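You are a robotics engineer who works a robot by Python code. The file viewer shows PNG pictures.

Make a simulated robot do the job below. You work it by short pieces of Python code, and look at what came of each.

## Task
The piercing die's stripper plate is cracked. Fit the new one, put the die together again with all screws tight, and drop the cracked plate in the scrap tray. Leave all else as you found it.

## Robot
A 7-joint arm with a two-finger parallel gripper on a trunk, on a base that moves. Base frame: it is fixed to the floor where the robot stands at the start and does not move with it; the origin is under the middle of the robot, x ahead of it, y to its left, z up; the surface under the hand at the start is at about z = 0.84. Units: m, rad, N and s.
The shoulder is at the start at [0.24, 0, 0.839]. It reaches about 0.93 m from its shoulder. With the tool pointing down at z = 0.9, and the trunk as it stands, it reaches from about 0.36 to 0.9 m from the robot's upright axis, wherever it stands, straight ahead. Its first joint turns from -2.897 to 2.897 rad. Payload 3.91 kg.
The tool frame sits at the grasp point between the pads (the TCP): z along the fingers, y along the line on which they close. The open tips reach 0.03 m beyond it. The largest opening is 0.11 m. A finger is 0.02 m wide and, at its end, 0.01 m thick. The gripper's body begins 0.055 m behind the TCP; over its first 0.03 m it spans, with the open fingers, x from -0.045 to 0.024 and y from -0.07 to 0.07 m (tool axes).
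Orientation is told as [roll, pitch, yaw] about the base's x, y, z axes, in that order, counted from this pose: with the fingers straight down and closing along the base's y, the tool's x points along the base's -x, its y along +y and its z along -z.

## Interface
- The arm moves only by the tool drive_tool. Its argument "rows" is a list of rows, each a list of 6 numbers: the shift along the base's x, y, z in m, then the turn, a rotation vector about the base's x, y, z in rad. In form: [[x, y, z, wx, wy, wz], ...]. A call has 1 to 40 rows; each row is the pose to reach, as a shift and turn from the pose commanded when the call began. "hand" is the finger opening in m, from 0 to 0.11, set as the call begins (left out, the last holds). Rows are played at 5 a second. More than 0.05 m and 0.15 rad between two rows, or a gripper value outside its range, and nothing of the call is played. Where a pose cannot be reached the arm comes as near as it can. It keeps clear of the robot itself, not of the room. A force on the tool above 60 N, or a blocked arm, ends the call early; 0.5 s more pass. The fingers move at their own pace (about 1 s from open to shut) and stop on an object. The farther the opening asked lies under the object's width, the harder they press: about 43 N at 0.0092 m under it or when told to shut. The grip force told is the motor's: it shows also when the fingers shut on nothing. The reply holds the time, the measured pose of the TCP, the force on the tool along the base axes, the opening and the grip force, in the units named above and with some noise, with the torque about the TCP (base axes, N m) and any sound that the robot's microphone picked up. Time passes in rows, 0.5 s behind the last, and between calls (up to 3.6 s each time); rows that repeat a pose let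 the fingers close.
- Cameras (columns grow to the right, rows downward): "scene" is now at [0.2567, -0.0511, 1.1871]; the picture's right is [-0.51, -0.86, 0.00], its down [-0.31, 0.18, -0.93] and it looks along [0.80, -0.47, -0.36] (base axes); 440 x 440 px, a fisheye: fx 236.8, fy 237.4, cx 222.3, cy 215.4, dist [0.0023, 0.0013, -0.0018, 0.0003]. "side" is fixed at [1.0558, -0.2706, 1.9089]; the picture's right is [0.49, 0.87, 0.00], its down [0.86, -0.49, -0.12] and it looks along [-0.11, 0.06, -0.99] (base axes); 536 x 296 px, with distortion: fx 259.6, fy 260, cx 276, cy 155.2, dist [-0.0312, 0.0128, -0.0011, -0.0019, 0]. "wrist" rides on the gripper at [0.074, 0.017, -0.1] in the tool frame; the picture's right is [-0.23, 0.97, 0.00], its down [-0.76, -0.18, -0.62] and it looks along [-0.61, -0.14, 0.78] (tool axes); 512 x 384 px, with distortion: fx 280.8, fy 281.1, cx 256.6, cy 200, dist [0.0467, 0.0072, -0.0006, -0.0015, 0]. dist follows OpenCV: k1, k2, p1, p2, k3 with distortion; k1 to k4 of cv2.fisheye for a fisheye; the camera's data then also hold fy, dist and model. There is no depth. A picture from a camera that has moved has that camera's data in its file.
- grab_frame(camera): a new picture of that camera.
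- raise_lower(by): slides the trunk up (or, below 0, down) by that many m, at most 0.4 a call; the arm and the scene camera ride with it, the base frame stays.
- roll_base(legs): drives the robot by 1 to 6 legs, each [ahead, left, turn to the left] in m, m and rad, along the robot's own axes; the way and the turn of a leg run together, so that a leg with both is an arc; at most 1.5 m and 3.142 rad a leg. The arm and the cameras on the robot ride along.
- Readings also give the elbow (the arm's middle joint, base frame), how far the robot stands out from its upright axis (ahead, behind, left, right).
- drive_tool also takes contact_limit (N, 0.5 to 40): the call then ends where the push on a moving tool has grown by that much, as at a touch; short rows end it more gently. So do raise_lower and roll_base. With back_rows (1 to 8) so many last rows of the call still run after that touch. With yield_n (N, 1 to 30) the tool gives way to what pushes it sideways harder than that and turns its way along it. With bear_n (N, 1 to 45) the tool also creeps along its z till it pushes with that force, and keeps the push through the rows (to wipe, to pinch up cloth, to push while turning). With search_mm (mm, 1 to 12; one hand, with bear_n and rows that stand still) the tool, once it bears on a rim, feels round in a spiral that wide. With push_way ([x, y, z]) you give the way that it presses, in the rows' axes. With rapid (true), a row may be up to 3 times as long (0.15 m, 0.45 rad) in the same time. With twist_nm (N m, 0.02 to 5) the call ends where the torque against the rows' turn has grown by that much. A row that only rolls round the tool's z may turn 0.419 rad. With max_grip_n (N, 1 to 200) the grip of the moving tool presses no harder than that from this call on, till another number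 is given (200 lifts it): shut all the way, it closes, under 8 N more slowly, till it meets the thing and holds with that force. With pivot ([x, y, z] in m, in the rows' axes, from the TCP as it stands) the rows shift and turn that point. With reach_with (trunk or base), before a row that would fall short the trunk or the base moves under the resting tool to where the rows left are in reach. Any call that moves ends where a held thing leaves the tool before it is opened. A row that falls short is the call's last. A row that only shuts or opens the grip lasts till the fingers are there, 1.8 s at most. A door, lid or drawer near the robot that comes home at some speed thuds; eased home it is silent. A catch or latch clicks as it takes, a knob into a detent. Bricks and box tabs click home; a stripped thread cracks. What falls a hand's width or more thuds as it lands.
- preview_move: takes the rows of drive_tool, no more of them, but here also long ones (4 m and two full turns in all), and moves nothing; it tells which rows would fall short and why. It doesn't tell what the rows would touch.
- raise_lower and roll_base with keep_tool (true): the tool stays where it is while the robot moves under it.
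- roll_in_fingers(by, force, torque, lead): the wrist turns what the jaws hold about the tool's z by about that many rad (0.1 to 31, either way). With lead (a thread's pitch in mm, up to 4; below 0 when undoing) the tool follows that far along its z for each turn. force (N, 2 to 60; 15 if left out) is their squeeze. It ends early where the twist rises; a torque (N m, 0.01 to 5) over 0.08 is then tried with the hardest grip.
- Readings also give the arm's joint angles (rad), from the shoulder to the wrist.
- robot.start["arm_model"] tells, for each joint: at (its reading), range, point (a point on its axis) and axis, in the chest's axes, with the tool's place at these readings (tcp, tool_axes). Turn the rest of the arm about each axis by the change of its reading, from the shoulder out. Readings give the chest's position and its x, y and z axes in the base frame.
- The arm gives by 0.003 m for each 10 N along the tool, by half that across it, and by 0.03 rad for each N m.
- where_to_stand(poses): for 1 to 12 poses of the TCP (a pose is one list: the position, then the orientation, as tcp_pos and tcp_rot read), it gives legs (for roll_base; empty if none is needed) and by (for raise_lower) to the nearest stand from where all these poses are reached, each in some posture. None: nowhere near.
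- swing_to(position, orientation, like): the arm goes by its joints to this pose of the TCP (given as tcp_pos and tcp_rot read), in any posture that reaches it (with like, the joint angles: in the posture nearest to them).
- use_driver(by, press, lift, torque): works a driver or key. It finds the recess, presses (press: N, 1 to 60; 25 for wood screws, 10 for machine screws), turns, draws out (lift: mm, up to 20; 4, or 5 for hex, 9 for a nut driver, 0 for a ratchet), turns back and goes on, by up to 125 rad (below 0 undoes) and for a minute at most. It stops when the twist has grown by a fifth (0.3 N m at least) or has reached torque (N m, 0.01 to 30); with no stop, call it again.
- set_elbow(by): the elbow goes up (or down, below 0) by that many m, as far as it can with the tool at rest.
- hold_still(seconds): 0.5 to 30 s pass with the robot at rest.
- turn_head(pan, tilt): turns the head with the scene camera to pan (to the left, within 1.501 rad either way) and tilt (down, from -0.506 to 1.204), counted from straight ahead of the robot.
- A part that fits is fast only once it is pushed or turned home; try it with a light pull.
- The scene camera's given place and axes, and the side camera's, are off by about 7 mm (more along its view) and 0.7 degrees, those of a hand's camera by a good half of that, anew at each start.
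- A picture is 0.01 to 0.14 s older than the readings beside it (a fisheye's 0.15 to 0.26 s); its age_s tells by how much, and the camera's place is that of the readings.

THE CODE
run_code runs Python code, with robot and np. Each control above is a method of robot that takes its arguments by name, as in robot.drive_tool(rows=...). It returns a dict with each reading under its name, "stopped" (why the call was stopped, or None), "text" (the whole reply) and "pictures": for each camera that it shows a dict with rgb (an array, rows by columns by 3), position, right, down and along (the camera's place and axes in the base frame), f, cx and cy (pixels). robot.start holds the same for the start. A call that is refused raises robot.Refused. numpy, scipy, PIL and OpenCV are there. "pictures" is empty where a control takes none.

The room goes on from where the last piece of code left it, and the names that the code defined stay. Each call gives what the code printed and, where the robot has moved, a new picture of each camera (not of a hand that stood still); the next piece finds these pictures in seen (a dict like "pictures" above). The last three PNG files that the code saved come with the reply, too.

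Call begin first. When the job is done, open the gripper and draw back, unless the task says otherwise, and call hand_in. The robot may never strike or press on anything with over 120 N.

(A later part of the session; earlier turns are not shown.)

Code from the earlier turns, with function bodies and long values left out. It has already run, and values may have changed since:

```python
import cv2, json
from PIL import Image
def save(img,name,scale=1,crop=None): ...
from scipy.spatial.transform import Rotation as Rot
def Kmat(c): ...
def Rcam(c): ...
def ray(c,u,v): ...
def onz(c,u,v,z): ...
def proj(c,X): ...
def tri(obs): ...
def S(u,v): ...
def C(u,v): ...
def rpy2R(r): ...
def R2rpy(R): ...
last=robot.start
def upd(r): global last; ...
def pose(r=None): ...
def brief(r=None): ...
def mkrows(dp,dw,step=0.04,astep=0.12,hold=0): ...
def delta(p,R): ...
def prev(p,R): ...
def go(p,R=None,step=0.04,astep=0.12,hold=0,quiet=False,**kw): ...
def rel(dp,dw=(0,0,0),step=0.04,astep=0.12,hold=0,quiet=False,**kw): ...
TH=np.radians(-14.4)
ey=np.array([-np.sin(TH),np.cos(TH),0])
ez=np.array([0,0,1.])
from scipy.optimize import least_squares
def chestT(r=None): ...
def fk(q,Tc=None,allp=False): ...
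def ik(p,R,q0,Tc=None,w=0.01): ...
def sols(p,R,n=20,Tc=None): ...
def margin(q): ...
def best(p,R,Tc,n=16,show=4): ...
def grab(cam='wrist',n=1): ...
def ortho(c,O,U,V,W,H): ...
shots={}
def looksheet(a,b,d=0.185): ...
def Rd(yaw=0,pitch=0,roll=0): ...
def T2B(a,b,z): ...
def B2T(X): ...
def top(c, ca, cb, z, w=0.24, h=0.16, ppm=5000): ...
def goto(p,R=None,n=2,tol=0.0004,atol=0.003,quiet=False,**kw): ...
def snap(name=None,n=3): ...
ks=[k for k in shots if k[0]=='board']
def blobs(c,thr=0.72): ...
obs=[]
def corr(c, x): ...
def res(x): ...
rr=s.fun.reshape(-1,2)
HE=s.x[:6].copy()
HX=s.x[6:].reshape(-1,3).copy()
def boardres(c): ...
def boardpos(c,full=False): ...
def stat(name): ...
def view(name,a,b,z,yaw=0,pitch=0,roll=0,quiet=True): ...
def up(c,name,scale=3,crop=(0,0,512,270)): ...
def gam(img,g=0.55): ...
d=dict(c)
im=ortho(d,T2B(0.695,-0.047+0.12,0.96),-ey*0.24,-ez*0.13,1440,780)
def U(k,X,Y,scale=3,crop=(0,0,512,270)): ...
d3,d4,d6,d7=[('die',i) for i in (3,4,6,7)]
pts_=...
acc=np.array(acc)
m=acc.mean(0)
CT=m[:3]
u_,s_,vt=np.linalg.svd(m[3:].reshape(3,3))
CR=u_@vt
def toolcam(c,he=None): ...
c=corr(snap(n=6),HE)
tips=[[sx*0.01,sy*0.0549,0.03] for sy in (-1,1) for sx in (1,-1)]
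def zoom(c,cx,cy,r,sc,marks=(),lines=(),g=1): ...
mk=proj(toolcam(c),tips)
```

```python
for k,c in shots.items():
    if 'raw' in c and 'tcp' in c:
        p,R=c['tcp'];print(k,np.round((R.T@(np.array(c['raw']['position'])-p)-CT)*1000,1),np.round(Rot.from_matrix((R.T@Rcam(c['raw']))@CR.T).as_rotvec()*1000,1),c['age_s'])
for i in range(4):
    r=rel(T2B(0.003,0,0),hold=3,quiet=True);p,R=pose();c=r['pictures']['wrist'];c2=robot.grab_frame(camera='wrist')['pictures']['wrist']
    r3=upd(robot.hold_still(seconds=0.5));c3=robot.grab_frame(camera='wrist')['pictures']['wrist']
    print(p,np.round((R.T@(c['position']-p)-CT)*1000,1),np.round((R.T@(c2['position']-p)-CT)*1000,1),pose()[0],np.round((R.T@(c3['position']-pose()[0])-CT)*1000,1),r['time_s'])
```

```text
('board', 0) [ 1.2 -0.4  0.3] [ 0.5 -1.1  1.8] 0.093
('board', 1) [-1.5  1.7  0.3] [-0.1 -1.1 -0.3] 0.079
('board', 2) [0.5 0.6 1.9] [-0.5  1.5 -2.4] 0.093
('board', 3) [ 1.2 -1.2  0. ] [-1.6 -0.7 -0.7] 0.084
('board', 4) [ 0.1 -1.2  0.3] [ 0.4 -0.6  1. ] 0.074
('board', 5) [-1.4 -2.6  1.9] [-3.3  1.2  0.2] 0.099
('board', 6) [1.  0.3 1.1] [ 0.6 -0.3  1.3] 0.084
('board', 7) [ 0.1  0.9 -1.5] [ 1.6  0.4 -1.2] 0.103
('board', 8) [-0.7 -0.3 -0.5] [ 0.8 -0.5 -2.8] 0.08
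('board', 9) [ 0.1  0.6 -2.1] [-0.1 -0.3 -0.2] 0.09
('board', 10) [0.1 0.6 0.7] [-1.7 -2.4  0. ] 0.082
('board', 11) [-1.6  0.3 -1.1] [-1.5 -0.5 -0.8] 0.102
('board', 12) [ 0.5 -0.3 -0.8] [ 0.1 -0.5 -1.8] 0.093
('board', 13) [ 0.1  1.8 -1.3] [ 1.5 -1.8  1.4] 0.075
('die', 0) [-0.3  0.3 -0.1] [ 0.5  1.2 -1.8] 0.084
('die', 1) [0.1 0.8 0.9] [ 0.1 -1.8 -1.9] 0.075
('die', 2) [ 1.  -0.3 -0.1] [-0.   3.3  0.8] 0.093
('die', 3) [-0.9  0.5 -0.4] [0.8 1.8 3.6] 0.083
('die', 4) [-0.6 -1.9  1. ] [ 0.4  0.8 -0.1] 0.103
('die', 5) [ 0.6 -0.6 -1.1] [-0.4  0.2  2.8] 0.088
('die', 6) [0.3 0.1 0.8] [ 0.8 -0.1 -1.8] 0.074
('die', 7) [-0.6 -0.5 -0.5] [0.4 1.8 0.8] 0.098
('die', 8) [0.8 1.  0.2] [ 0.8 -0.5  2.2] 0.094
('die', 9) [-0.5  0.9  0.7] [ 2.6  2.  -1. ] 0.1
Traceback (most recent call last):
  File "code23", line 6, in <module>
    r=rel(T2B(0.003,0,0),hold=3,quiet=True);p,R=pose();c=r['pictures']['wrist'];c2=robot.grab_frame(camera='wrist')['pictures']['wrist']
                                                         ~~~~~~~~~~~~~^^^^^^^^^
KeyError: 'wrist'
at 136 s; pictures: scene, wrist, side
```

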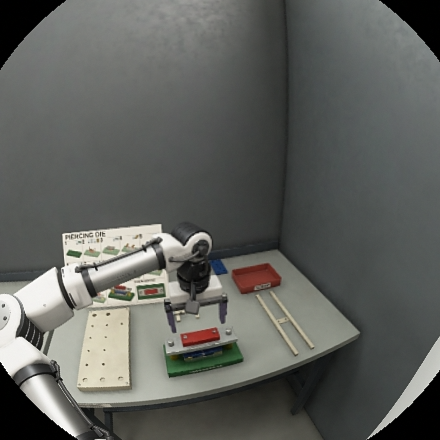

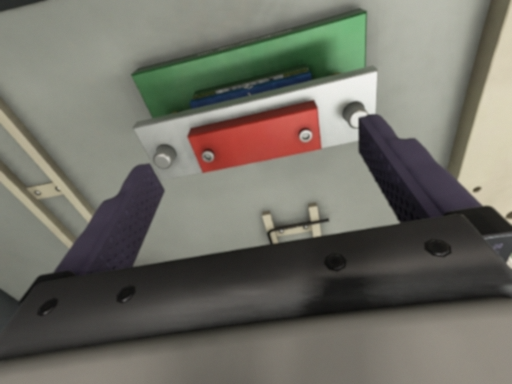

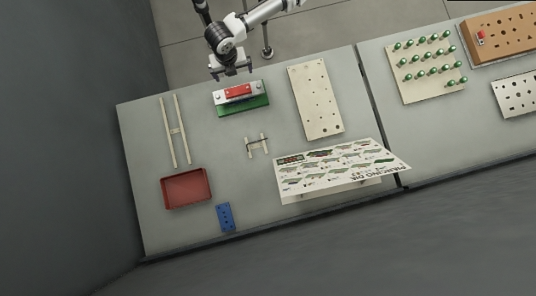

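```python
def fromtcp(c,he,w=1.0):
    # camera pose from the tool reading (w=1) or the picture's own data (w=0)
    p,R=c['tcp'];raw=c['raw']
    P1=p+R@CT;R1=R@CR;P0=np.array(raw['position']);R0_=Rcam(raw)
    wp,wr=(w,w) if np.isscalar(w) else w
    Pm=P0+wp*(P1-P0);Rm=R0_@Rot.from_rotvec(wr*Rot.from_matrix(R0_.T@R1).as_rotvec()).as_matrix()
    d=dict(c);d['position']=Pm+Rm@he[:3];Rn=Rm@Rot.from_rotvec(he[3:6]).as_matrix()
    d['right'],d['down'],d['along']=Rn.T
    return d
obs=[o for o,e in zip(obs,rr) if np.abs(e).max()<3]
for w in (0,0.5,1,(0.5,1),(0.5,0),(1,0),(0,1)):
    def res(x):
        X=x[6:].reshape(-1,3);pp={k:proj(fromtcp(shots[k],x[:6],w),X) for k in ks}
        return np.concatenate([pp[k][j]-[u,v] for k,j,u,v in obs])
    s=least_squares(res,np.r_[np.zeros(6),HX.ravel()],x_scale=0.001)
    print(w,s.x[:6],np.std(s.fun),B2T(s.x[6:].reshape(-1,3).mean(0)))
```

```text
0 [ 0.001   0.0025 -0.0043 -0.0015  0.0047  0.0037] 0.6072705454863606 [0.8108 0.2701 0.866 ]
0.5 [ 0.0012  0.002  -0.0048 -0.0035  0.0039  0.0032] 0.37663250030687584 [0.8111 0.2696 0.8652]
1 [ 0.0014  0.0015 -0.0056 -0.0058  0.0033  0.0025] 0.4121765280952072 [0.8115 0.2691 0.8643]
(0.5, 1) [ 0.0012  0.0014 -0.0048 -0.0055  0.0031  0.0053] 0.35463398167454446 [0.8112 0.2695 0.865 ]
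(0.5, 0) [ 0.0011  0.0026 -0.0048 -0.0015  0.0047  0.0011] 0.4611524240697142 [0.8111 0.2697 0.8653]
(1, 0) [ 0.0013  0.0027 -0.0057 -0.0018  0.0049 -0.0017] 0.5661389151681456 [0.8114 0.2693 0.8646]
(0, 1) [ 0.0011  0.0014 -0.0045 -0.0056  0.0031  0.0078] 0.58896149781659 [0.811  0.2699 0.8657]
at 136 s; pictures: none, as the robot has not moved
```

```python
WMIX=0.7
def res(x):
    X=x[6:].reshape(-1,3);pp={k:proj(fromtcp(shots[k],x[:6],WMIX),X) for k in ks}
    return np.concatenate([pp[k][j]-[u,v] for k,j,u,v in obs])
s=least_squares(res,np.r_[np.zeros(6),HX.ravel()],x_scale=0.001);HE=s.x[:6].copy();HX=s.x[6:].reshape(-1,3).copy();print(HE,np.std(s.fun))
def shot(name=None,n=3):
    c=fromtcp(snap(n=n),HE,WMIX);c['width']=last['width']
    if name: shots[name]=c
    return c
def view(name,a,b,z,yaw=0,pitch=0,roll=0,quiet=True,n=3):
    p=T2B(a,b,z);R=Rd(yaw,pitch,roll)
    t=prev(p,R)
    if 'every row' not in t: print(name,t);return None
    go(p,R,hold=3,quiet=quiet)
    return shot(name,n)
view(('rail',0),0.66,-0.30,1.0,0)
view(('rail',1),0.68,-0.28,0.95,-1.2)
view(('rail',2),0.72,-0.34,0.97,0.0,-0.3)
for i in range(3): up(shots[('rail',i)],f's{i}.png')
```

```text
[ 0.0013  0.0018 -0.0051 -0.0044  0.0036  0.0029] 0.3504659826847152
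at 144 s; pictures: scene, wrist, side, s0.png, s1.png, s2.png
```

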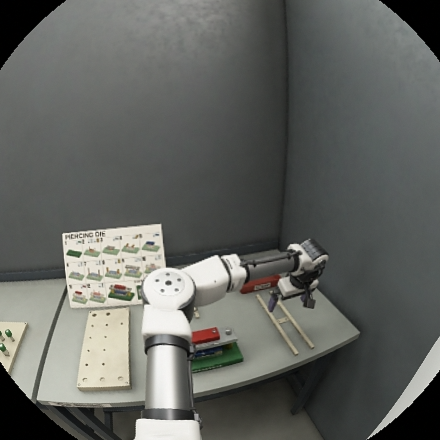

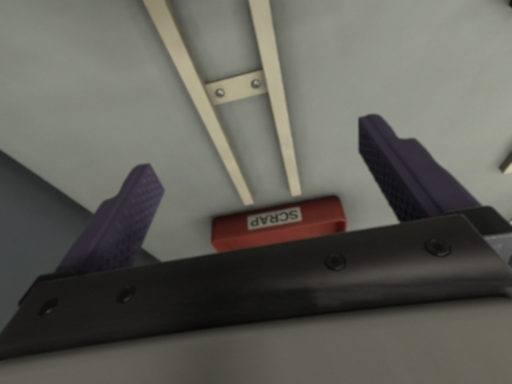

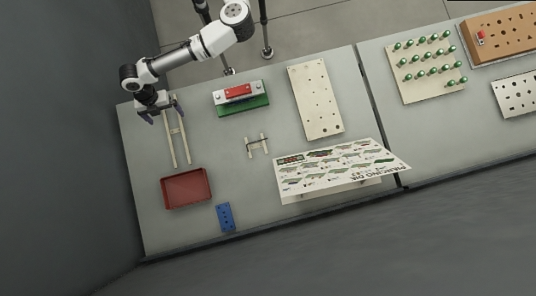

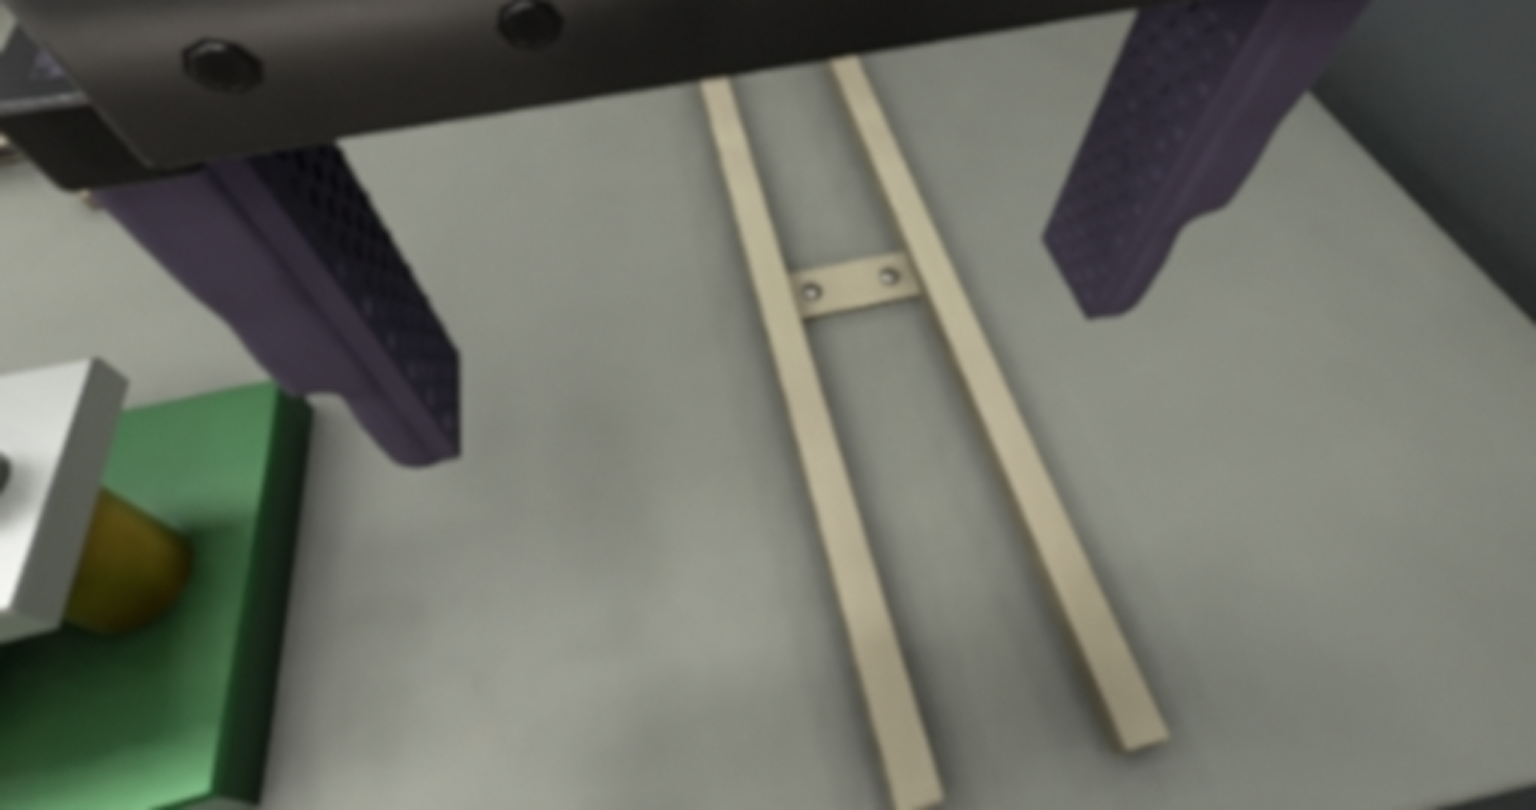

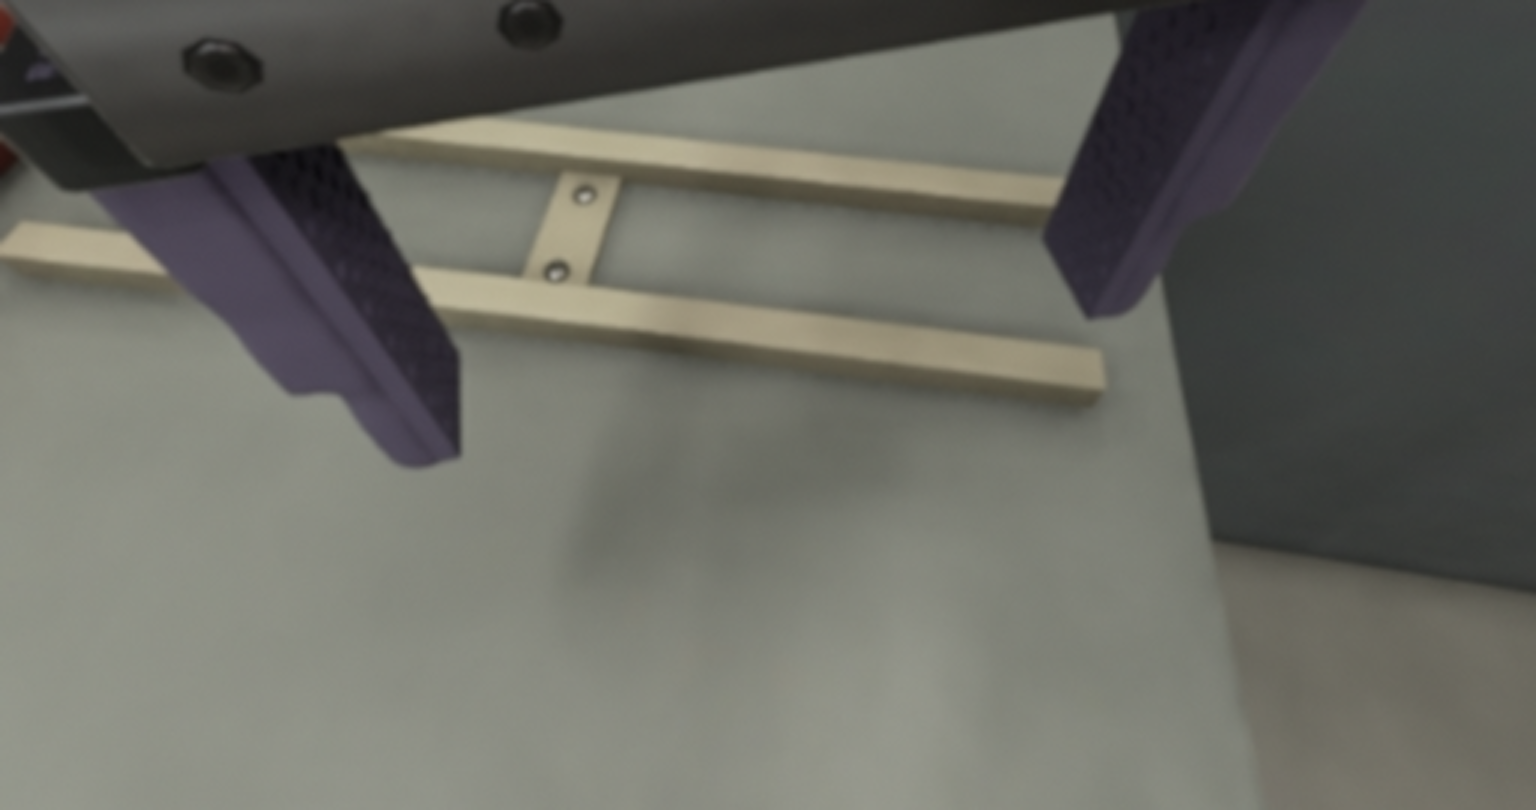

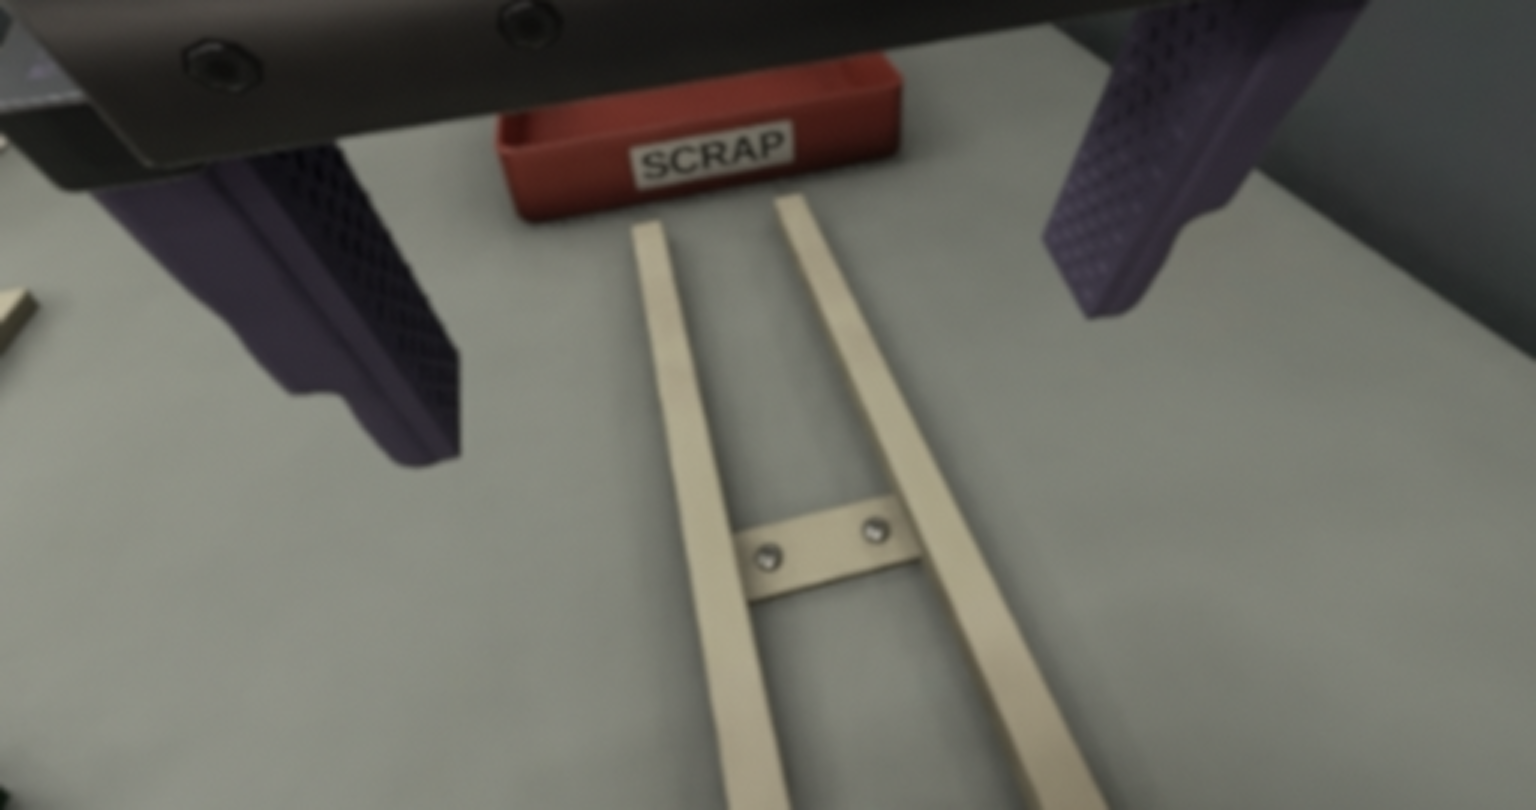

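```python
r0,r1,r2=[('rail',i) for i in range(3)]
for k,v in {'scrL':[U(r0,811,291),U(r1,557,271),U(r2,767,556)],'scrR':[U(r0,889,275),U(r1,584,195),U(r2,875,529)],'railL front inner top':[U(r0,944,800),U(r1,1101,351)],'railL back inner top':[U(r2,660,220),U(r1,21,222)]}.items():
    X,e=tri(v);print(k,B2T(X),e)
for n_,(x,y) in {'trayL bottom':(528,221),'trayR bottom':(895,155)}.items(): print(n_,B2T(onz(*U(r2,x,y),0.842)))
for z in (0.875,0.88,0.885):
    print(z,B2T(onz(*U(r2,510,150),z)),B2T(onz(*U(r2,897,87),z)))
go(T2B(0.78,-0.25,1.05),Rd(),quiet=True)
go(T2B(0.87,-0.03,1.05),Rd(),quiet=True)
view(('key',0),0.875,-0.03,0.95,0)
view(('key',1),0.875,-0.03,0.94,-1.4)
view(('key',2),0.875,-0.03,0.94,1.2)
for i in range(3):
    if ('key',i) in shots: up(shots[('key',i)],f's{i}.png',5,(110,20,410,220))
```

```text
scrL [ 0.751  -0.3346  0.8456] [array([-0.3,  0.3]), array([-0.2, -0.2]), array([ 0.2, -0.1])]
scrR [ 0.7516 -0.3649  0.8447] [array([-0.1,  0.1]), array([-0.1, -0.1]), array([0.1, 0. ])]
railL front inner top [ 0.5971 -0.326   0.8532] [array([-0.1,  0.4]), array([-0.3, -0.3])]
railL back inner top [ 0.9074 -0.3259  0.8521] [array([-0. ,  0.1]), array([-0.2, -0.1])]
trayL bottom [ 0.9407 -0.2698  0.842 ]
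trayR bottom [ 0.9385 -0.4394  0.842 ]
0.875 [ 0.9466 -0.2698  0.875 ] [ 0.9423 -0.4414  0.875 ]
0.88 [ 0.9371 -0.2713  0.88  ] [ 0.9329 -0.4378  0.88  ]
0.885 [ 0.9275 -0.2727  0.885 ] [ 0.9235 -0.4343  0.885 ]
at 156 s; pictures: scene, wrist, side, s0.png, s1.png, s2.png
```

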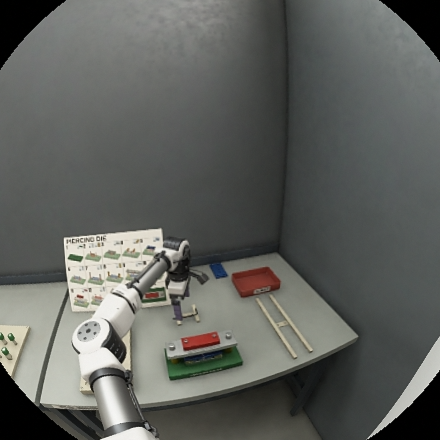

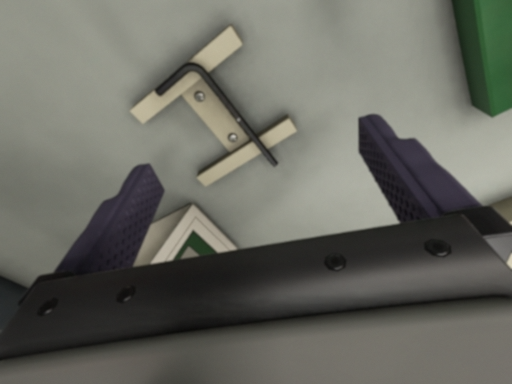

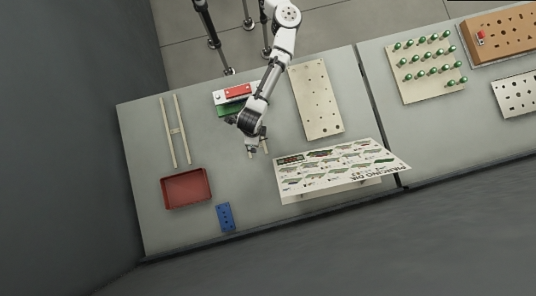

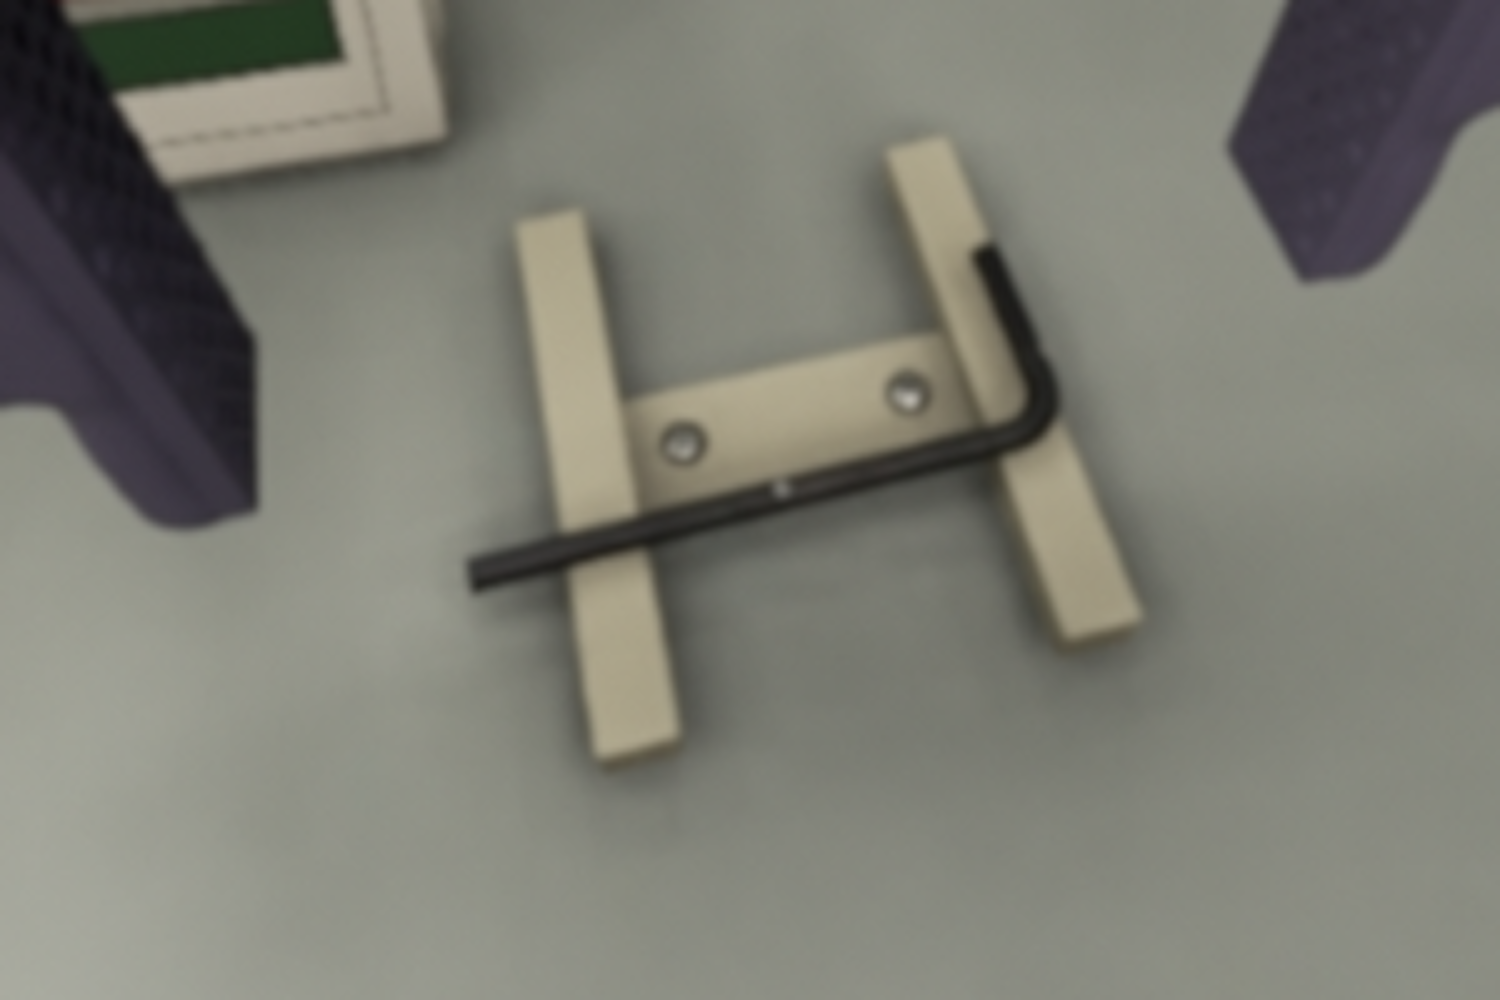

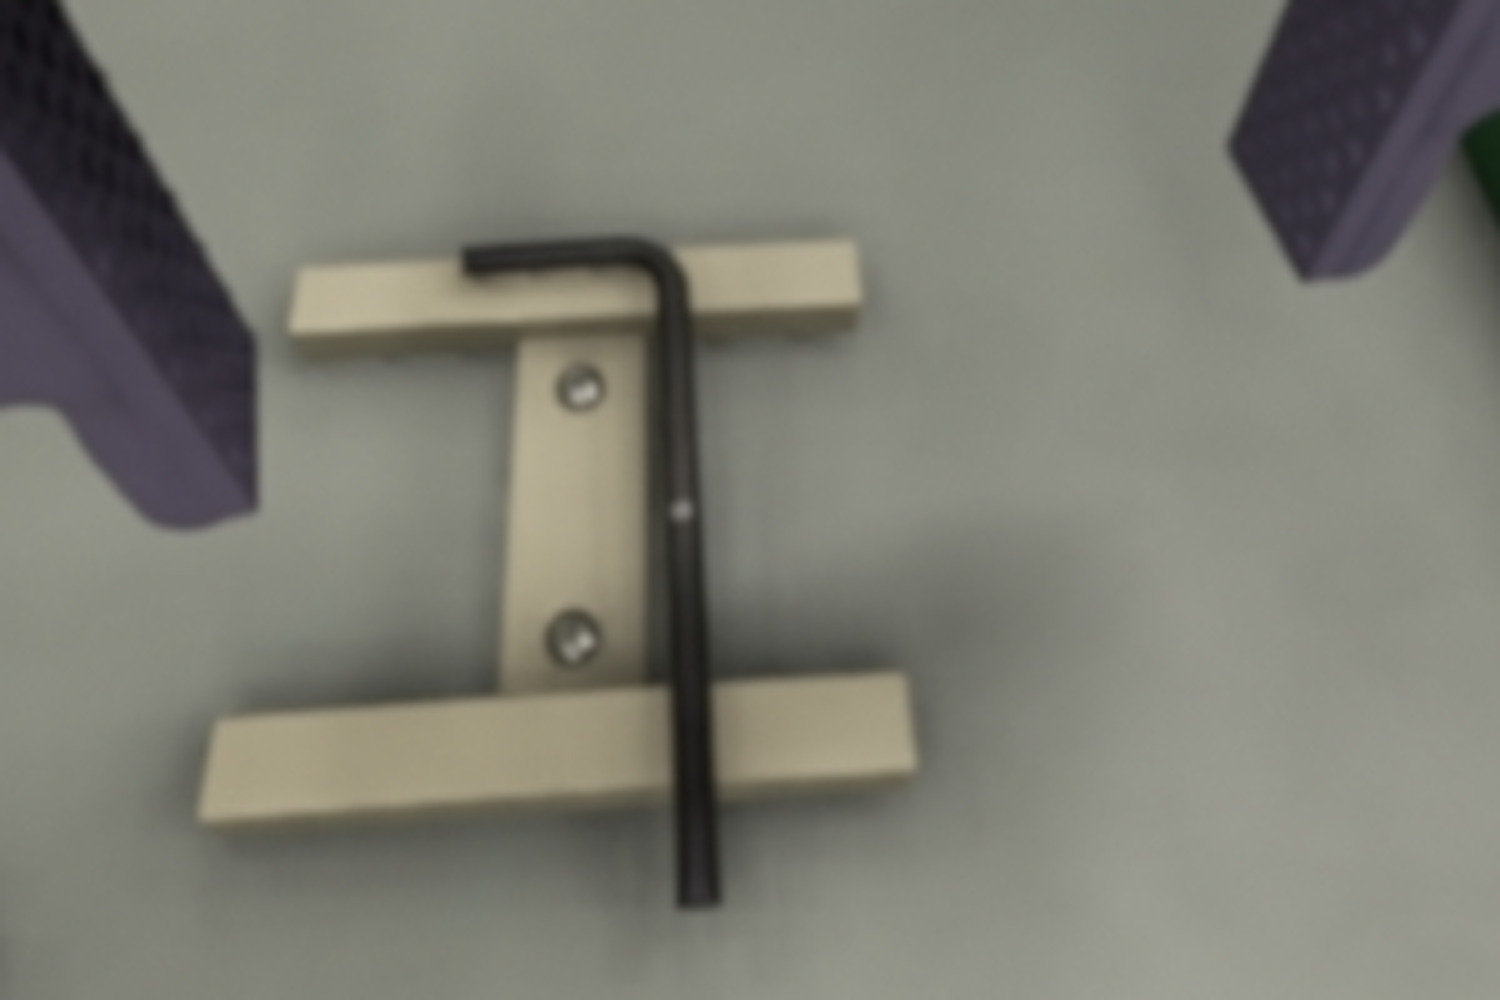

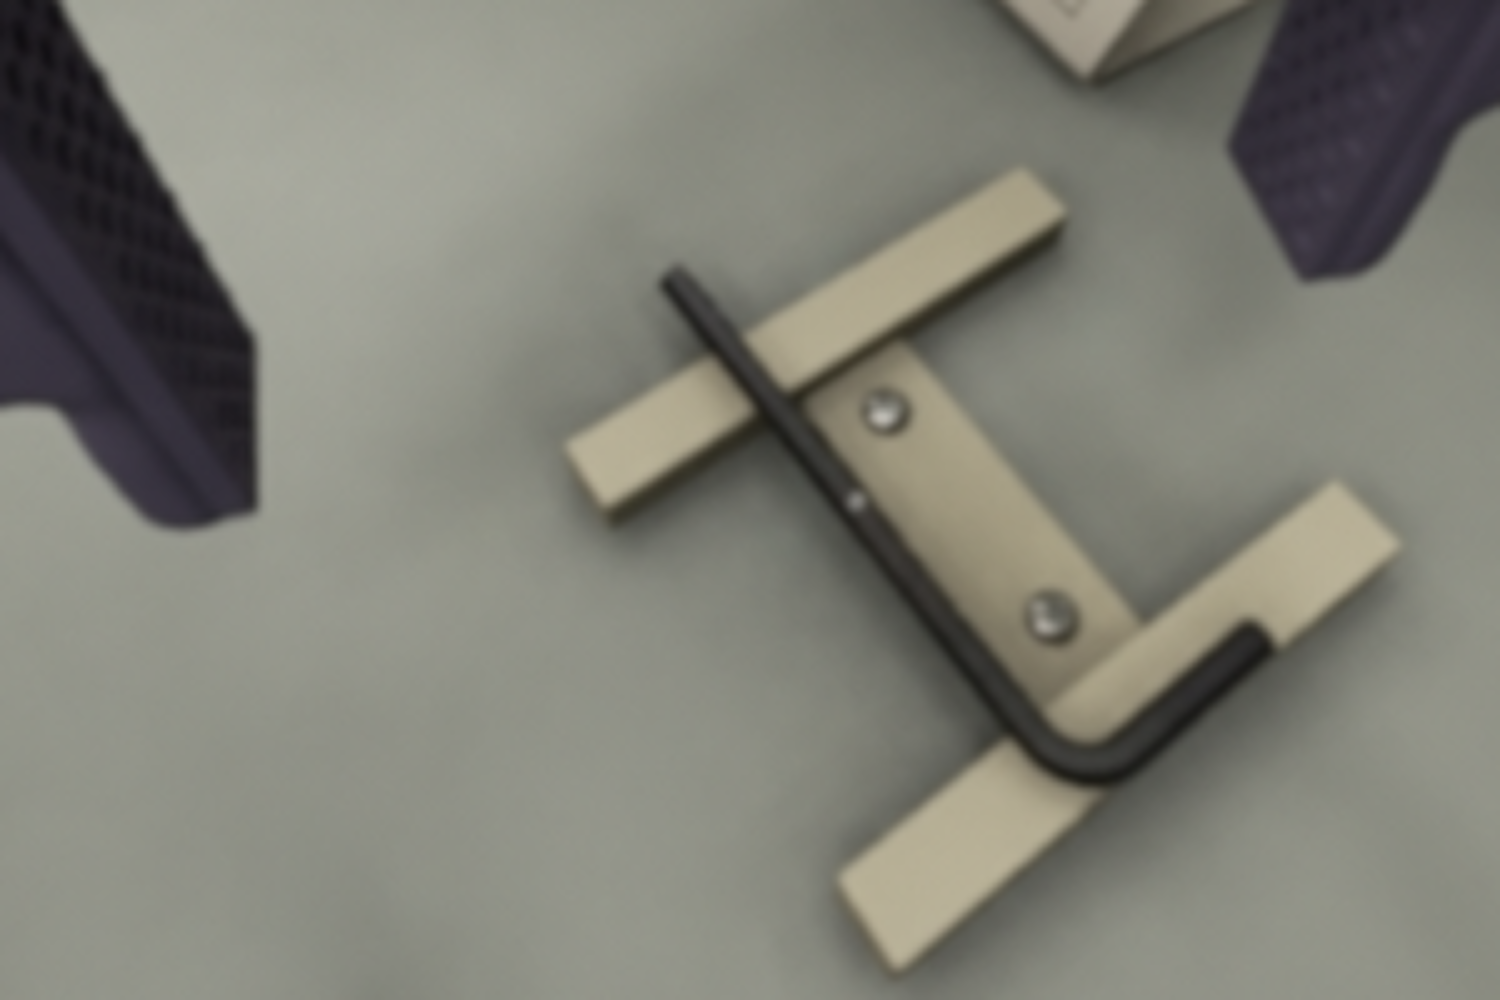

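```python
cr=(110,20,410,220)
k0,k1,k2=[('key',i) for i in range(3)]
def V(k,x,y): return U(k,x,y,5,cr)
KP={}
for k,v in {'longend':[V(k0,470,577),V(k1,699,905),V(k2,671,273)],'shortend':[V(k0,983,250),V(k1,463,262),V(k2,1261,633)],'mark':[V(k0,782,489),V(k1,681,510),V(k2,856,499)],
 'scrL':[V(k0,683,442),V(k1,572,636),V(k2,885,410)],'scrR':[V(k0,908,392),V(k1,580,387),V(k2,1051,616)],
 'railL FL':[V(k0,596,760),V(k1,917,769),V(k2,564,450)],'railL BL':[V(k0,515,224),V(k1,199,820),V(k2,1023,166)],
 'railR FR':[V(k0,1143,616),V(k1,855,240),V(k2,895,974)],'railR BR':[V(k0,945,135),V(k1,298,269),V(k2,1401,544)]}.items():
    X,e=tri(v);KP[k]=B2T(X);print(k,B2T(X),e)
print(B2T(onz(*V(k1,600,254),0.8545)),B2T(onz(*V(k1,675,330),0.8545)),B2T(onz(*V(k1,677,900),0.8545))-B2T(onz(*V(k1,720,900),0.8545)))
for k in [('board',7),('board',6),('board',0)]:
    c=fromtcp(shots[k],HE,WMIX);B=blobs(c)
    for u,v,a in B:
        X=onz(c,u,v,0.865);J=np.linalg.norm(np.cross(onz(c,u+1,v,0.865)-X,onz(c,u,v+1,0.865)-X))
        print(k,B2T(X),'dia mm %.1f'%(2000*np.sqrt(a*J/np.pi)))
c=fromtcp(shots[('board',7)],HE,WMIX);up(c,'a.png',5,(150,0,410,200))
```

```text
longend [0.8851 0.0142 0.8533] [array([-0.1,  1.1]), array([ 0.6, -0.3]), array([ 1.1, -0.7])]
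shortend [ 0.9205 -0.0768  0.8529] [array([-0.3,  0.6]), array([ 0.7, -0. ]), array([ 1.4, -0.6])]
mark [ 0.8864 -0.0329  0.8552] [array([-0.1,  0.9]), array([ 0.7, -0.1]), array([ 1.3, -0.8])]
scrL [ 0.9022 -0.0204  0.8441] [array([-0.3,  0.6]), array([ 0.6, -0.2]), array([ 1. , -0.4])]
scrR [ 0.9022 -0.0583  0.8441] [array([-0.1,  0.6]), array([ 0.6, -0.1]), array([ 1.1, -0.6])]
railL FL [0.8573 0.0002 0.8489] [array([-0.6,  0.5]), array([ 0.9, -0.3]), array([ 1.2, -0.2])]
railL BL [0.9472 0.0005 0.8494] [array([-0.5,  0.7]), array([ 1.1, -0.3]), array([ 1.2, -0.6])]
railR FR [ 0.8575 -0.0794  0.8499] [array([-0.2,  0.1]), array([0.9, 0.1]), array([ 1.3, -0.3])]
railR BR [ 0.9473 -0.0789  0.8501] [array([-0.2,  0.4]), array([0.6, 0. ]), array([ 1.1, -0.5])]
[ 0.898  -0.076   0.8545] [ 0.8863 -0.0616  0.8545] [ 0.005  -0.0003  0.    ]
('board', 7) [0.6937 0.3045 0.865 ] dia mm 9.2
('board', 7) [0.6937 0.2494 0.865 ] dia mm 9.2
('board', 7) [0.7499 0.3046 0.865 ] dia mm 7.2
('board', 7) [0.7498 0.2494 0.865 ] dia mm 7.2
('board', 7) [0.806  0.3047 0.865 ] dia mm 7.2
('board', 7) [0.8058 0.2494 0.865 ] dia mm 7.3
('board', 7) [0.8618 0.3046 0.865 ] dia mm 8.8
('board', 7) [0.8284 0.1264 0.865 ] dia mm 3.6
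('board', 7) [0.8617 0.2495 0.865 ] dia mm 9.0
('board', 7) [0.8617 0.1945 0.865 ] dia mm 8.9
('board', 7) [0.9268 0.3038 0.865 ] dia mm 23.2
('board', 7) [0.8775 0.0394 0.865 ] dia mm 9.6
('board', 7) [0.9815 0.3953 0.865 ] dia mm 15.4
('board', 7) [0.9805 0.3556 0.865 ] dia mm 21.5
('board', 7) [0.9238 0.0539 0.865 ] dia mm 24.2
('board', 6) [0.8056 0.3046 0.865 ] dia mm 7.1
('board', 6) [0.7496 0.3044 0.865 ] dia mm 7.3
('board', 6) [0.6933 0.3042 0.865 ] dia mm 9.0
('board', 6) [0.9179 0.2498 0.865 ] dia mm 16.5
('board', 6) [0.8617 0.2495 0.865 ] dia mm 8.8
('board', 6) [0.8057 0.2493 0.865 ] dia mm 7.0
('board', 6) [0.7495 0.2492 0.865 ] dia mm 7.1
('board', 6) [0.6935 0.2491 0.865 ] dia mm 8.9
('board', 6) [0.9456 0.1936 0.865 ] dia mm 6.3
('board', 6) [0.9359 0.1768 0.865 ] dia mm 8.2
('board', 6) [0.659  0.1775 0.865 ] dia mm 5.0
('board', 6) [0.6478 0.1734 0.865 ] dia mm 5.9
('board', 6) [0.6389 0.1695 0.865 ] dia mm 9.2
('board', 6) [0.6502 0.1665 0.865 ] dia mm 4.2
('board', 6) [0.6334 0.1682 0.865 ] dia mm 3.3
('board', 6) [0.6251 0.1516 0.865 ] dia mm 5.5
('board', 6) [0.6191 0.152  0.865 ] dia mm 4.3
('board', 6) [0.6179 0.1397 0.865 ] dia mm 4.8
('board', 6) [0.7912 0.0899 0.865 ] dia mm 13.7
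('board', 6) [0.5719 0.0466 0.865 ] dia mm 24.8
('board', 6) [0.4665 0.0399 0.865 ] dia mm 24.6
('board', 6) [0.44   0.0031 0.865 ] dia mm 21.9
('board', 0) [0.7502 0.3042 0.865 ] dia mm 7.2
('board', 0) [0.7504 0.2489 0.865 ] dia mm 7.2
('board', 0) [0.8066 0.3043 0.865 ] dia mm 7.2
('board', 0) [0.8065 0.249  0.865 ] dia mm 7.3
('board', 0) [0.8625 0.3043 0.865 ] dia mm 8.9
('board', 0) [0.8627 0.2493 0.865 ] dia mm 8.9
('board', 0) [0.8922 0.3625 0.865 ] dia mm 6.9
('board', 0) [0.8628 0.194  0.865 ] dia mm 8.8
('board', 0) [0.9185 0.3046 0.865 ] dia mm 16.4
('board', 0) [0.8754 0.0923 0.865 ] dia mm 9.6
('board', 0) [0.9187 0.2494 0.865 ] dia mm 16.4
('board', 0) [0.8861 0.0899 0.865 ] dia mm 6.4
('board', 0) [0.8887 0.0804 0.865 ] dia mm 4.7
('board', 0) [0.8969 0.0856 0.865 ] dia mm 5.2
('board', 0) [0.9004 0.0751 0.865 ] dia mm 9.1
('board', 0) [0.9022 0.0665 0.865 ] dia mm 6.6
('board', 0) [0.9108 0.074  0.865 ] dia mm 6.0
('board', 0) [0.9055 0.0573 0.865 ] dia mm 5.1
('board', 0) [0.9152 0.0657 0.865 ] dia mm 13.2
('board', 0) [0.9375 0.0446 0.865 ] dia mm 27.0
('board', 0) [0.9266 0.0359 0.865 ] dia mm 5.3
('board', 0) [0.9553 0.124  0.865 ] dia mm 10.9
('board', 0) [0.9524 0.0738 0.865 ] dia mm 13.9
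('board', 0) [ 1.0699 -0.0496  0.865 ] dia mm 35.4
at 156 s; pictures: a.png
```

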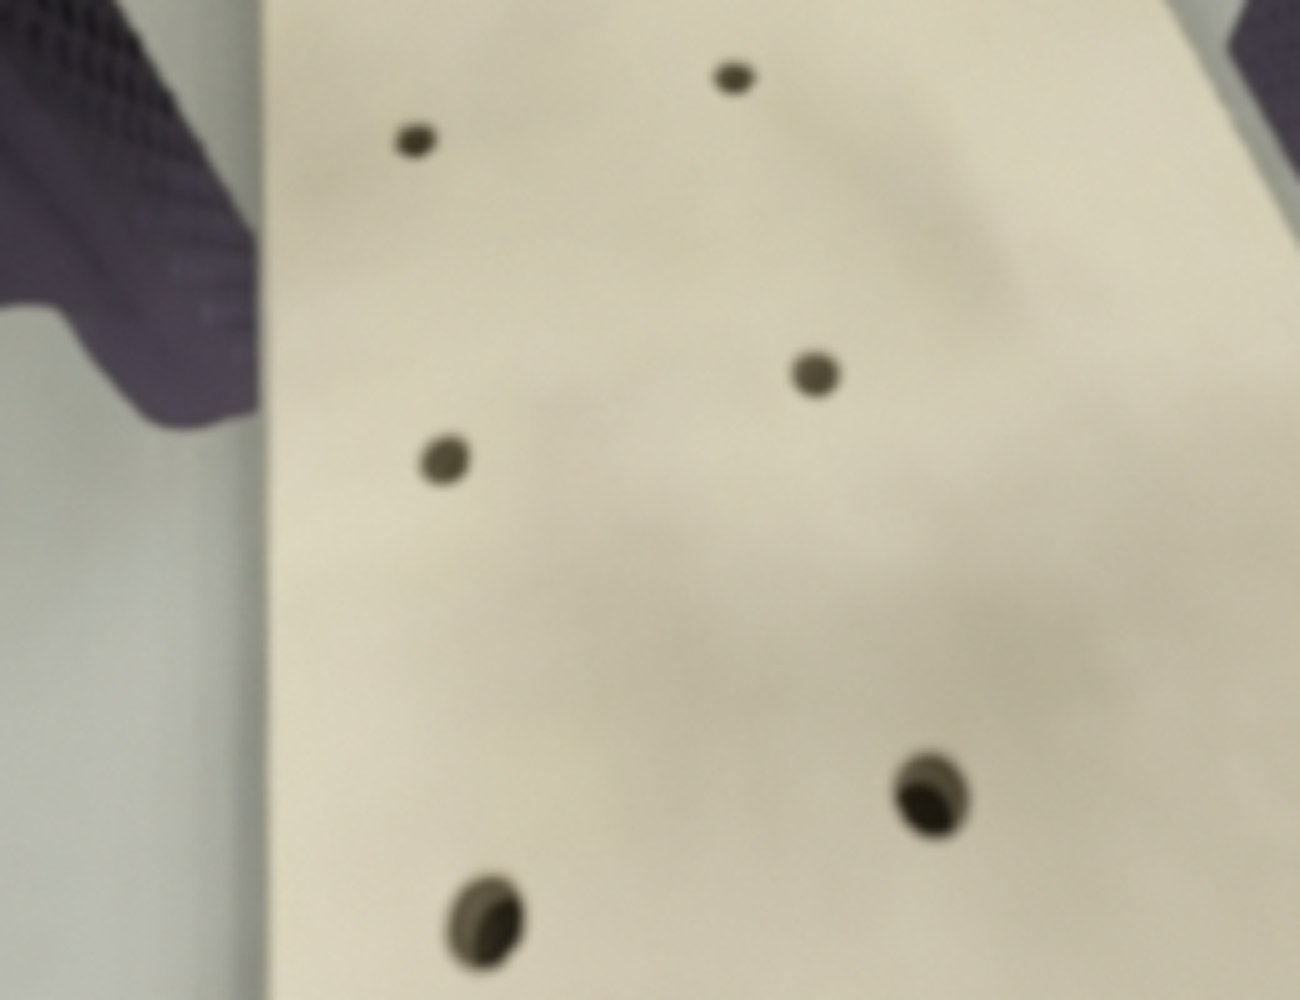

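```python
go(T2B(0.80,0.10,1.08),Rd(),quiet=True)
sd=robot.start['pictures']['side']
for u,v in [(211,43),(229,72),(248,25),(267,52)]: print(onz(sd,u,v,0.02),B2T(onz(sd,u,v,0.02)))
upd(robot.turn_head(pan=-0.4,tilt=1.15))
c=grab('scene',2);save(c['rgb'],'a.png',2.5)
c=grab('side',3);save(c['rgb'],'b.png',5,(130,0,380,130))
```

```text
[-0.1593 -0.1653  0.02  ] [-0.1131 -0.1997  0.02  ]
[ 0.1195 -0.1551  0.02  ] [ 0.1543 -0.1205  0.02  ]
[-0.1504  0.1579  0.02  ] [-0.1849  0.1155  0.02  ]
[0.1203 0.1775 0.02  ] [0.0723 0.2019 0.02  ]
at 160 s; pictures: scene, wrist, side, a.png, b.png
```

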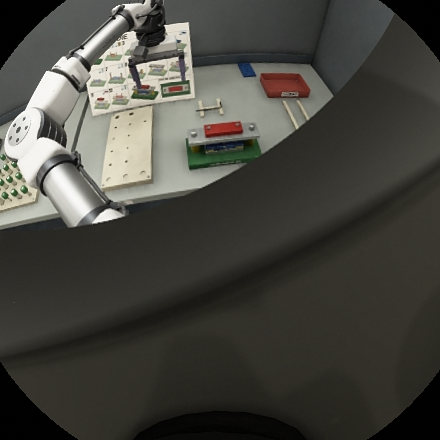

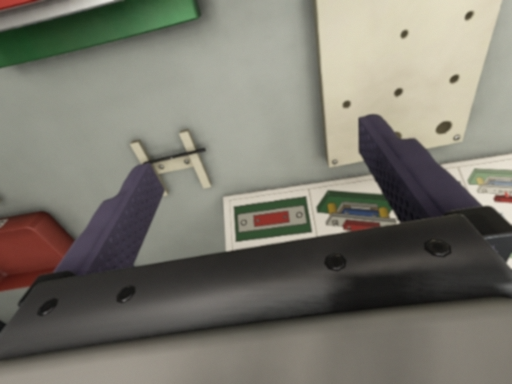

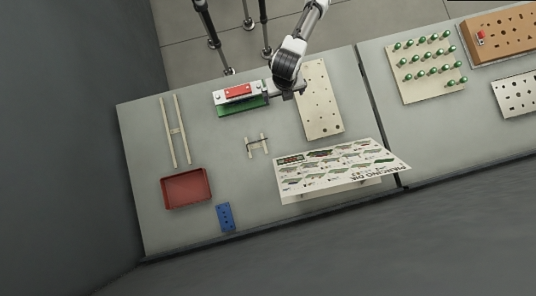

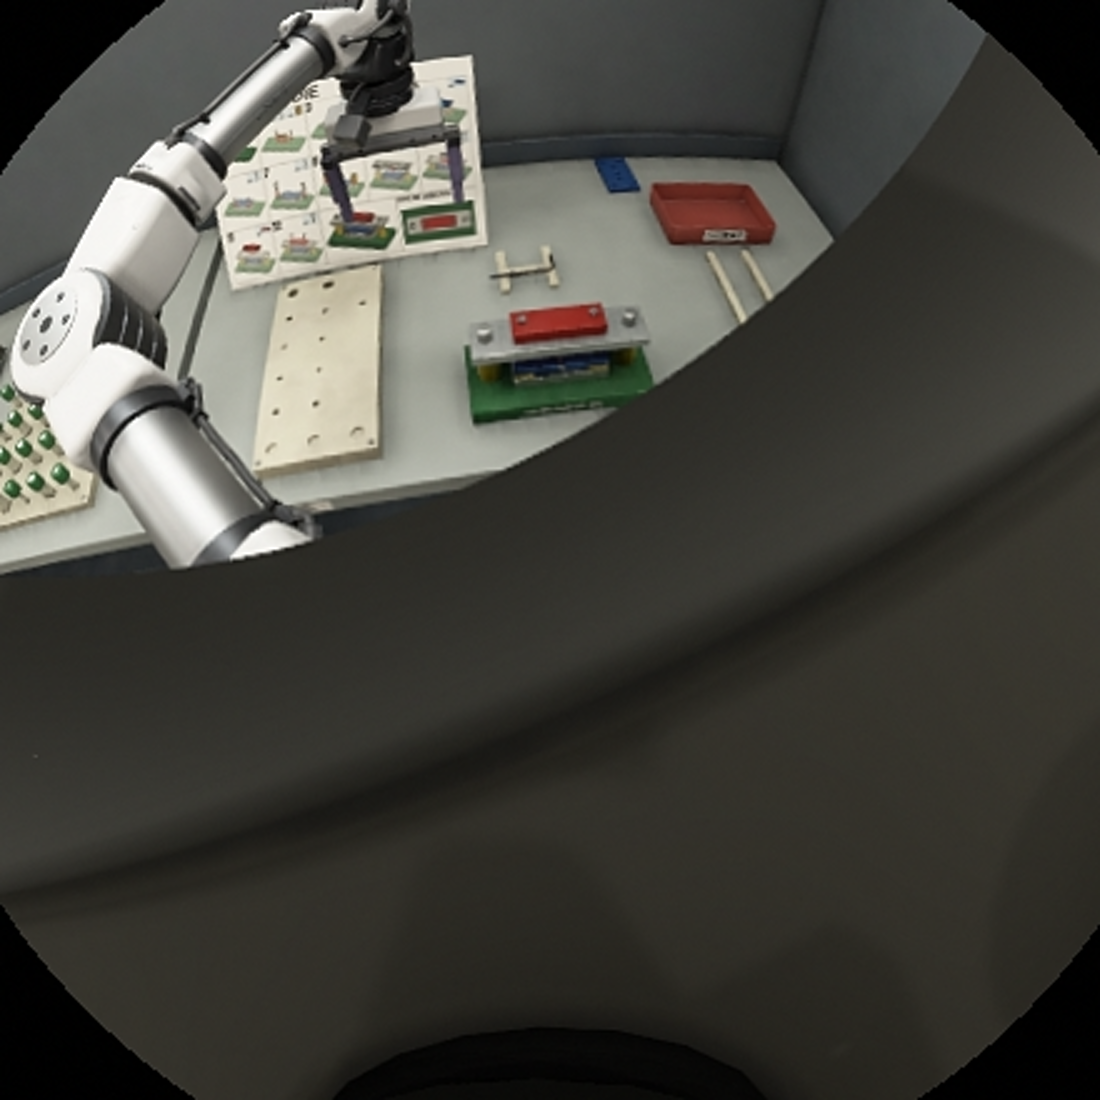

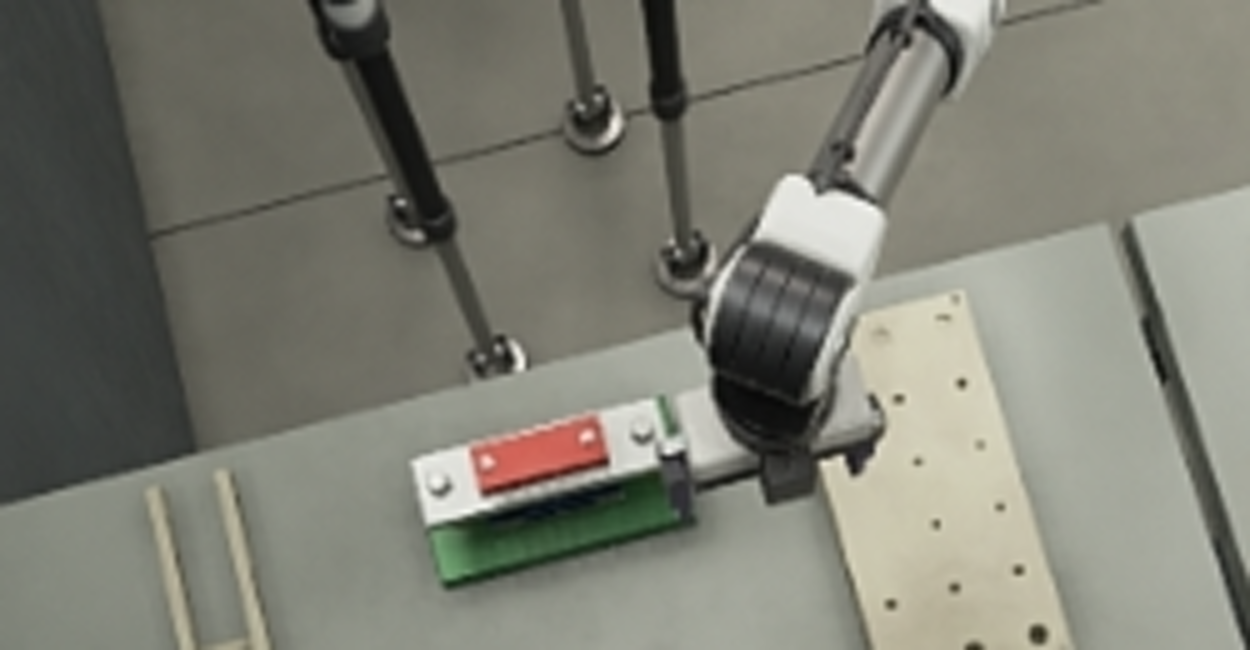

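```python
print('wall',B2T(onz(sd,150,0,0)),B2T(onz(sd,168,90,0)))
upd(robot.turn_head(pan=-0.2,tilt=0.6))
go([0.62,0.0,1.13],rpy2R([0,0,0]),hold=1)
def baseto(a,b,h=TH,**kw):
    x,y,th=last['robot x, y, heading'];t=T2B(a,b,0)[:2]-[x,y]
    legs=[]
    if abs(h-th)>0.02: legs.append([0,0,float(h-th)]);th=h
    legs.append([float(t[0]*np.cos(th)+t[1]*np.sin(th)),float(-t[0]*np.sin(th)+t[1]*np.cos(th)),0])
    upd(robot.roll_base(legs=legs,**kw));print(last['text'])
    x,y,th=last['robot x, y, heading'];print('base in table frame',B2T([x,y,0]),th-TH)
baseto(0.20,-0.15)
```

```text
wall [-0.6188 -0.5942  0.    ] [ 0.1626 -0.6087 -0.    ]
t 163.4 pos [0.6223, -0.0041, 1.1299] rot [-0.002, 0.01, 0.002] F [-0.6, 0.6, 0.6] T [-0.02, -0.01, -0.01] w 0.1098 g 0.1 stop None
time_s: 166.4
tcp_pos: [0.7501, -0.3542, 1.1293]
tcp_rot: [0.004, 0.005, -0.259]
contact_force: [0.9, -0.9, -0.5]
torque: [0.0, 0.03, -0.03]
width: 0.1098
grip_force: 0.0
joint angles: [-1.079, 1.834, 1.161, 2.056, -2.007, -1.794, -1.079]
elbow: [0.6384, -0.0235, 1.2432]
trunk travel left (down, up): [-0.649, 0.033]
robot x, y, heading: [0.1505, -0.1938, -0.252]
stands out: [0.673, 0.34, 0.353, 0.34]
chest position: [0.2862, -0.2287, 1.1362]
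chest axes: [[0.968, -0.2508, -0.0004], [0.2508, 0.968, 0.0001], [0.0004, -0.0002, 1.0]]
head pan, tilt: [-0.201, 0.602]
base in table frame [ 0.194  -0.1503  0.    ] -0.0006725877128165303
at 166 s; pictures: scene, wrist, side
```

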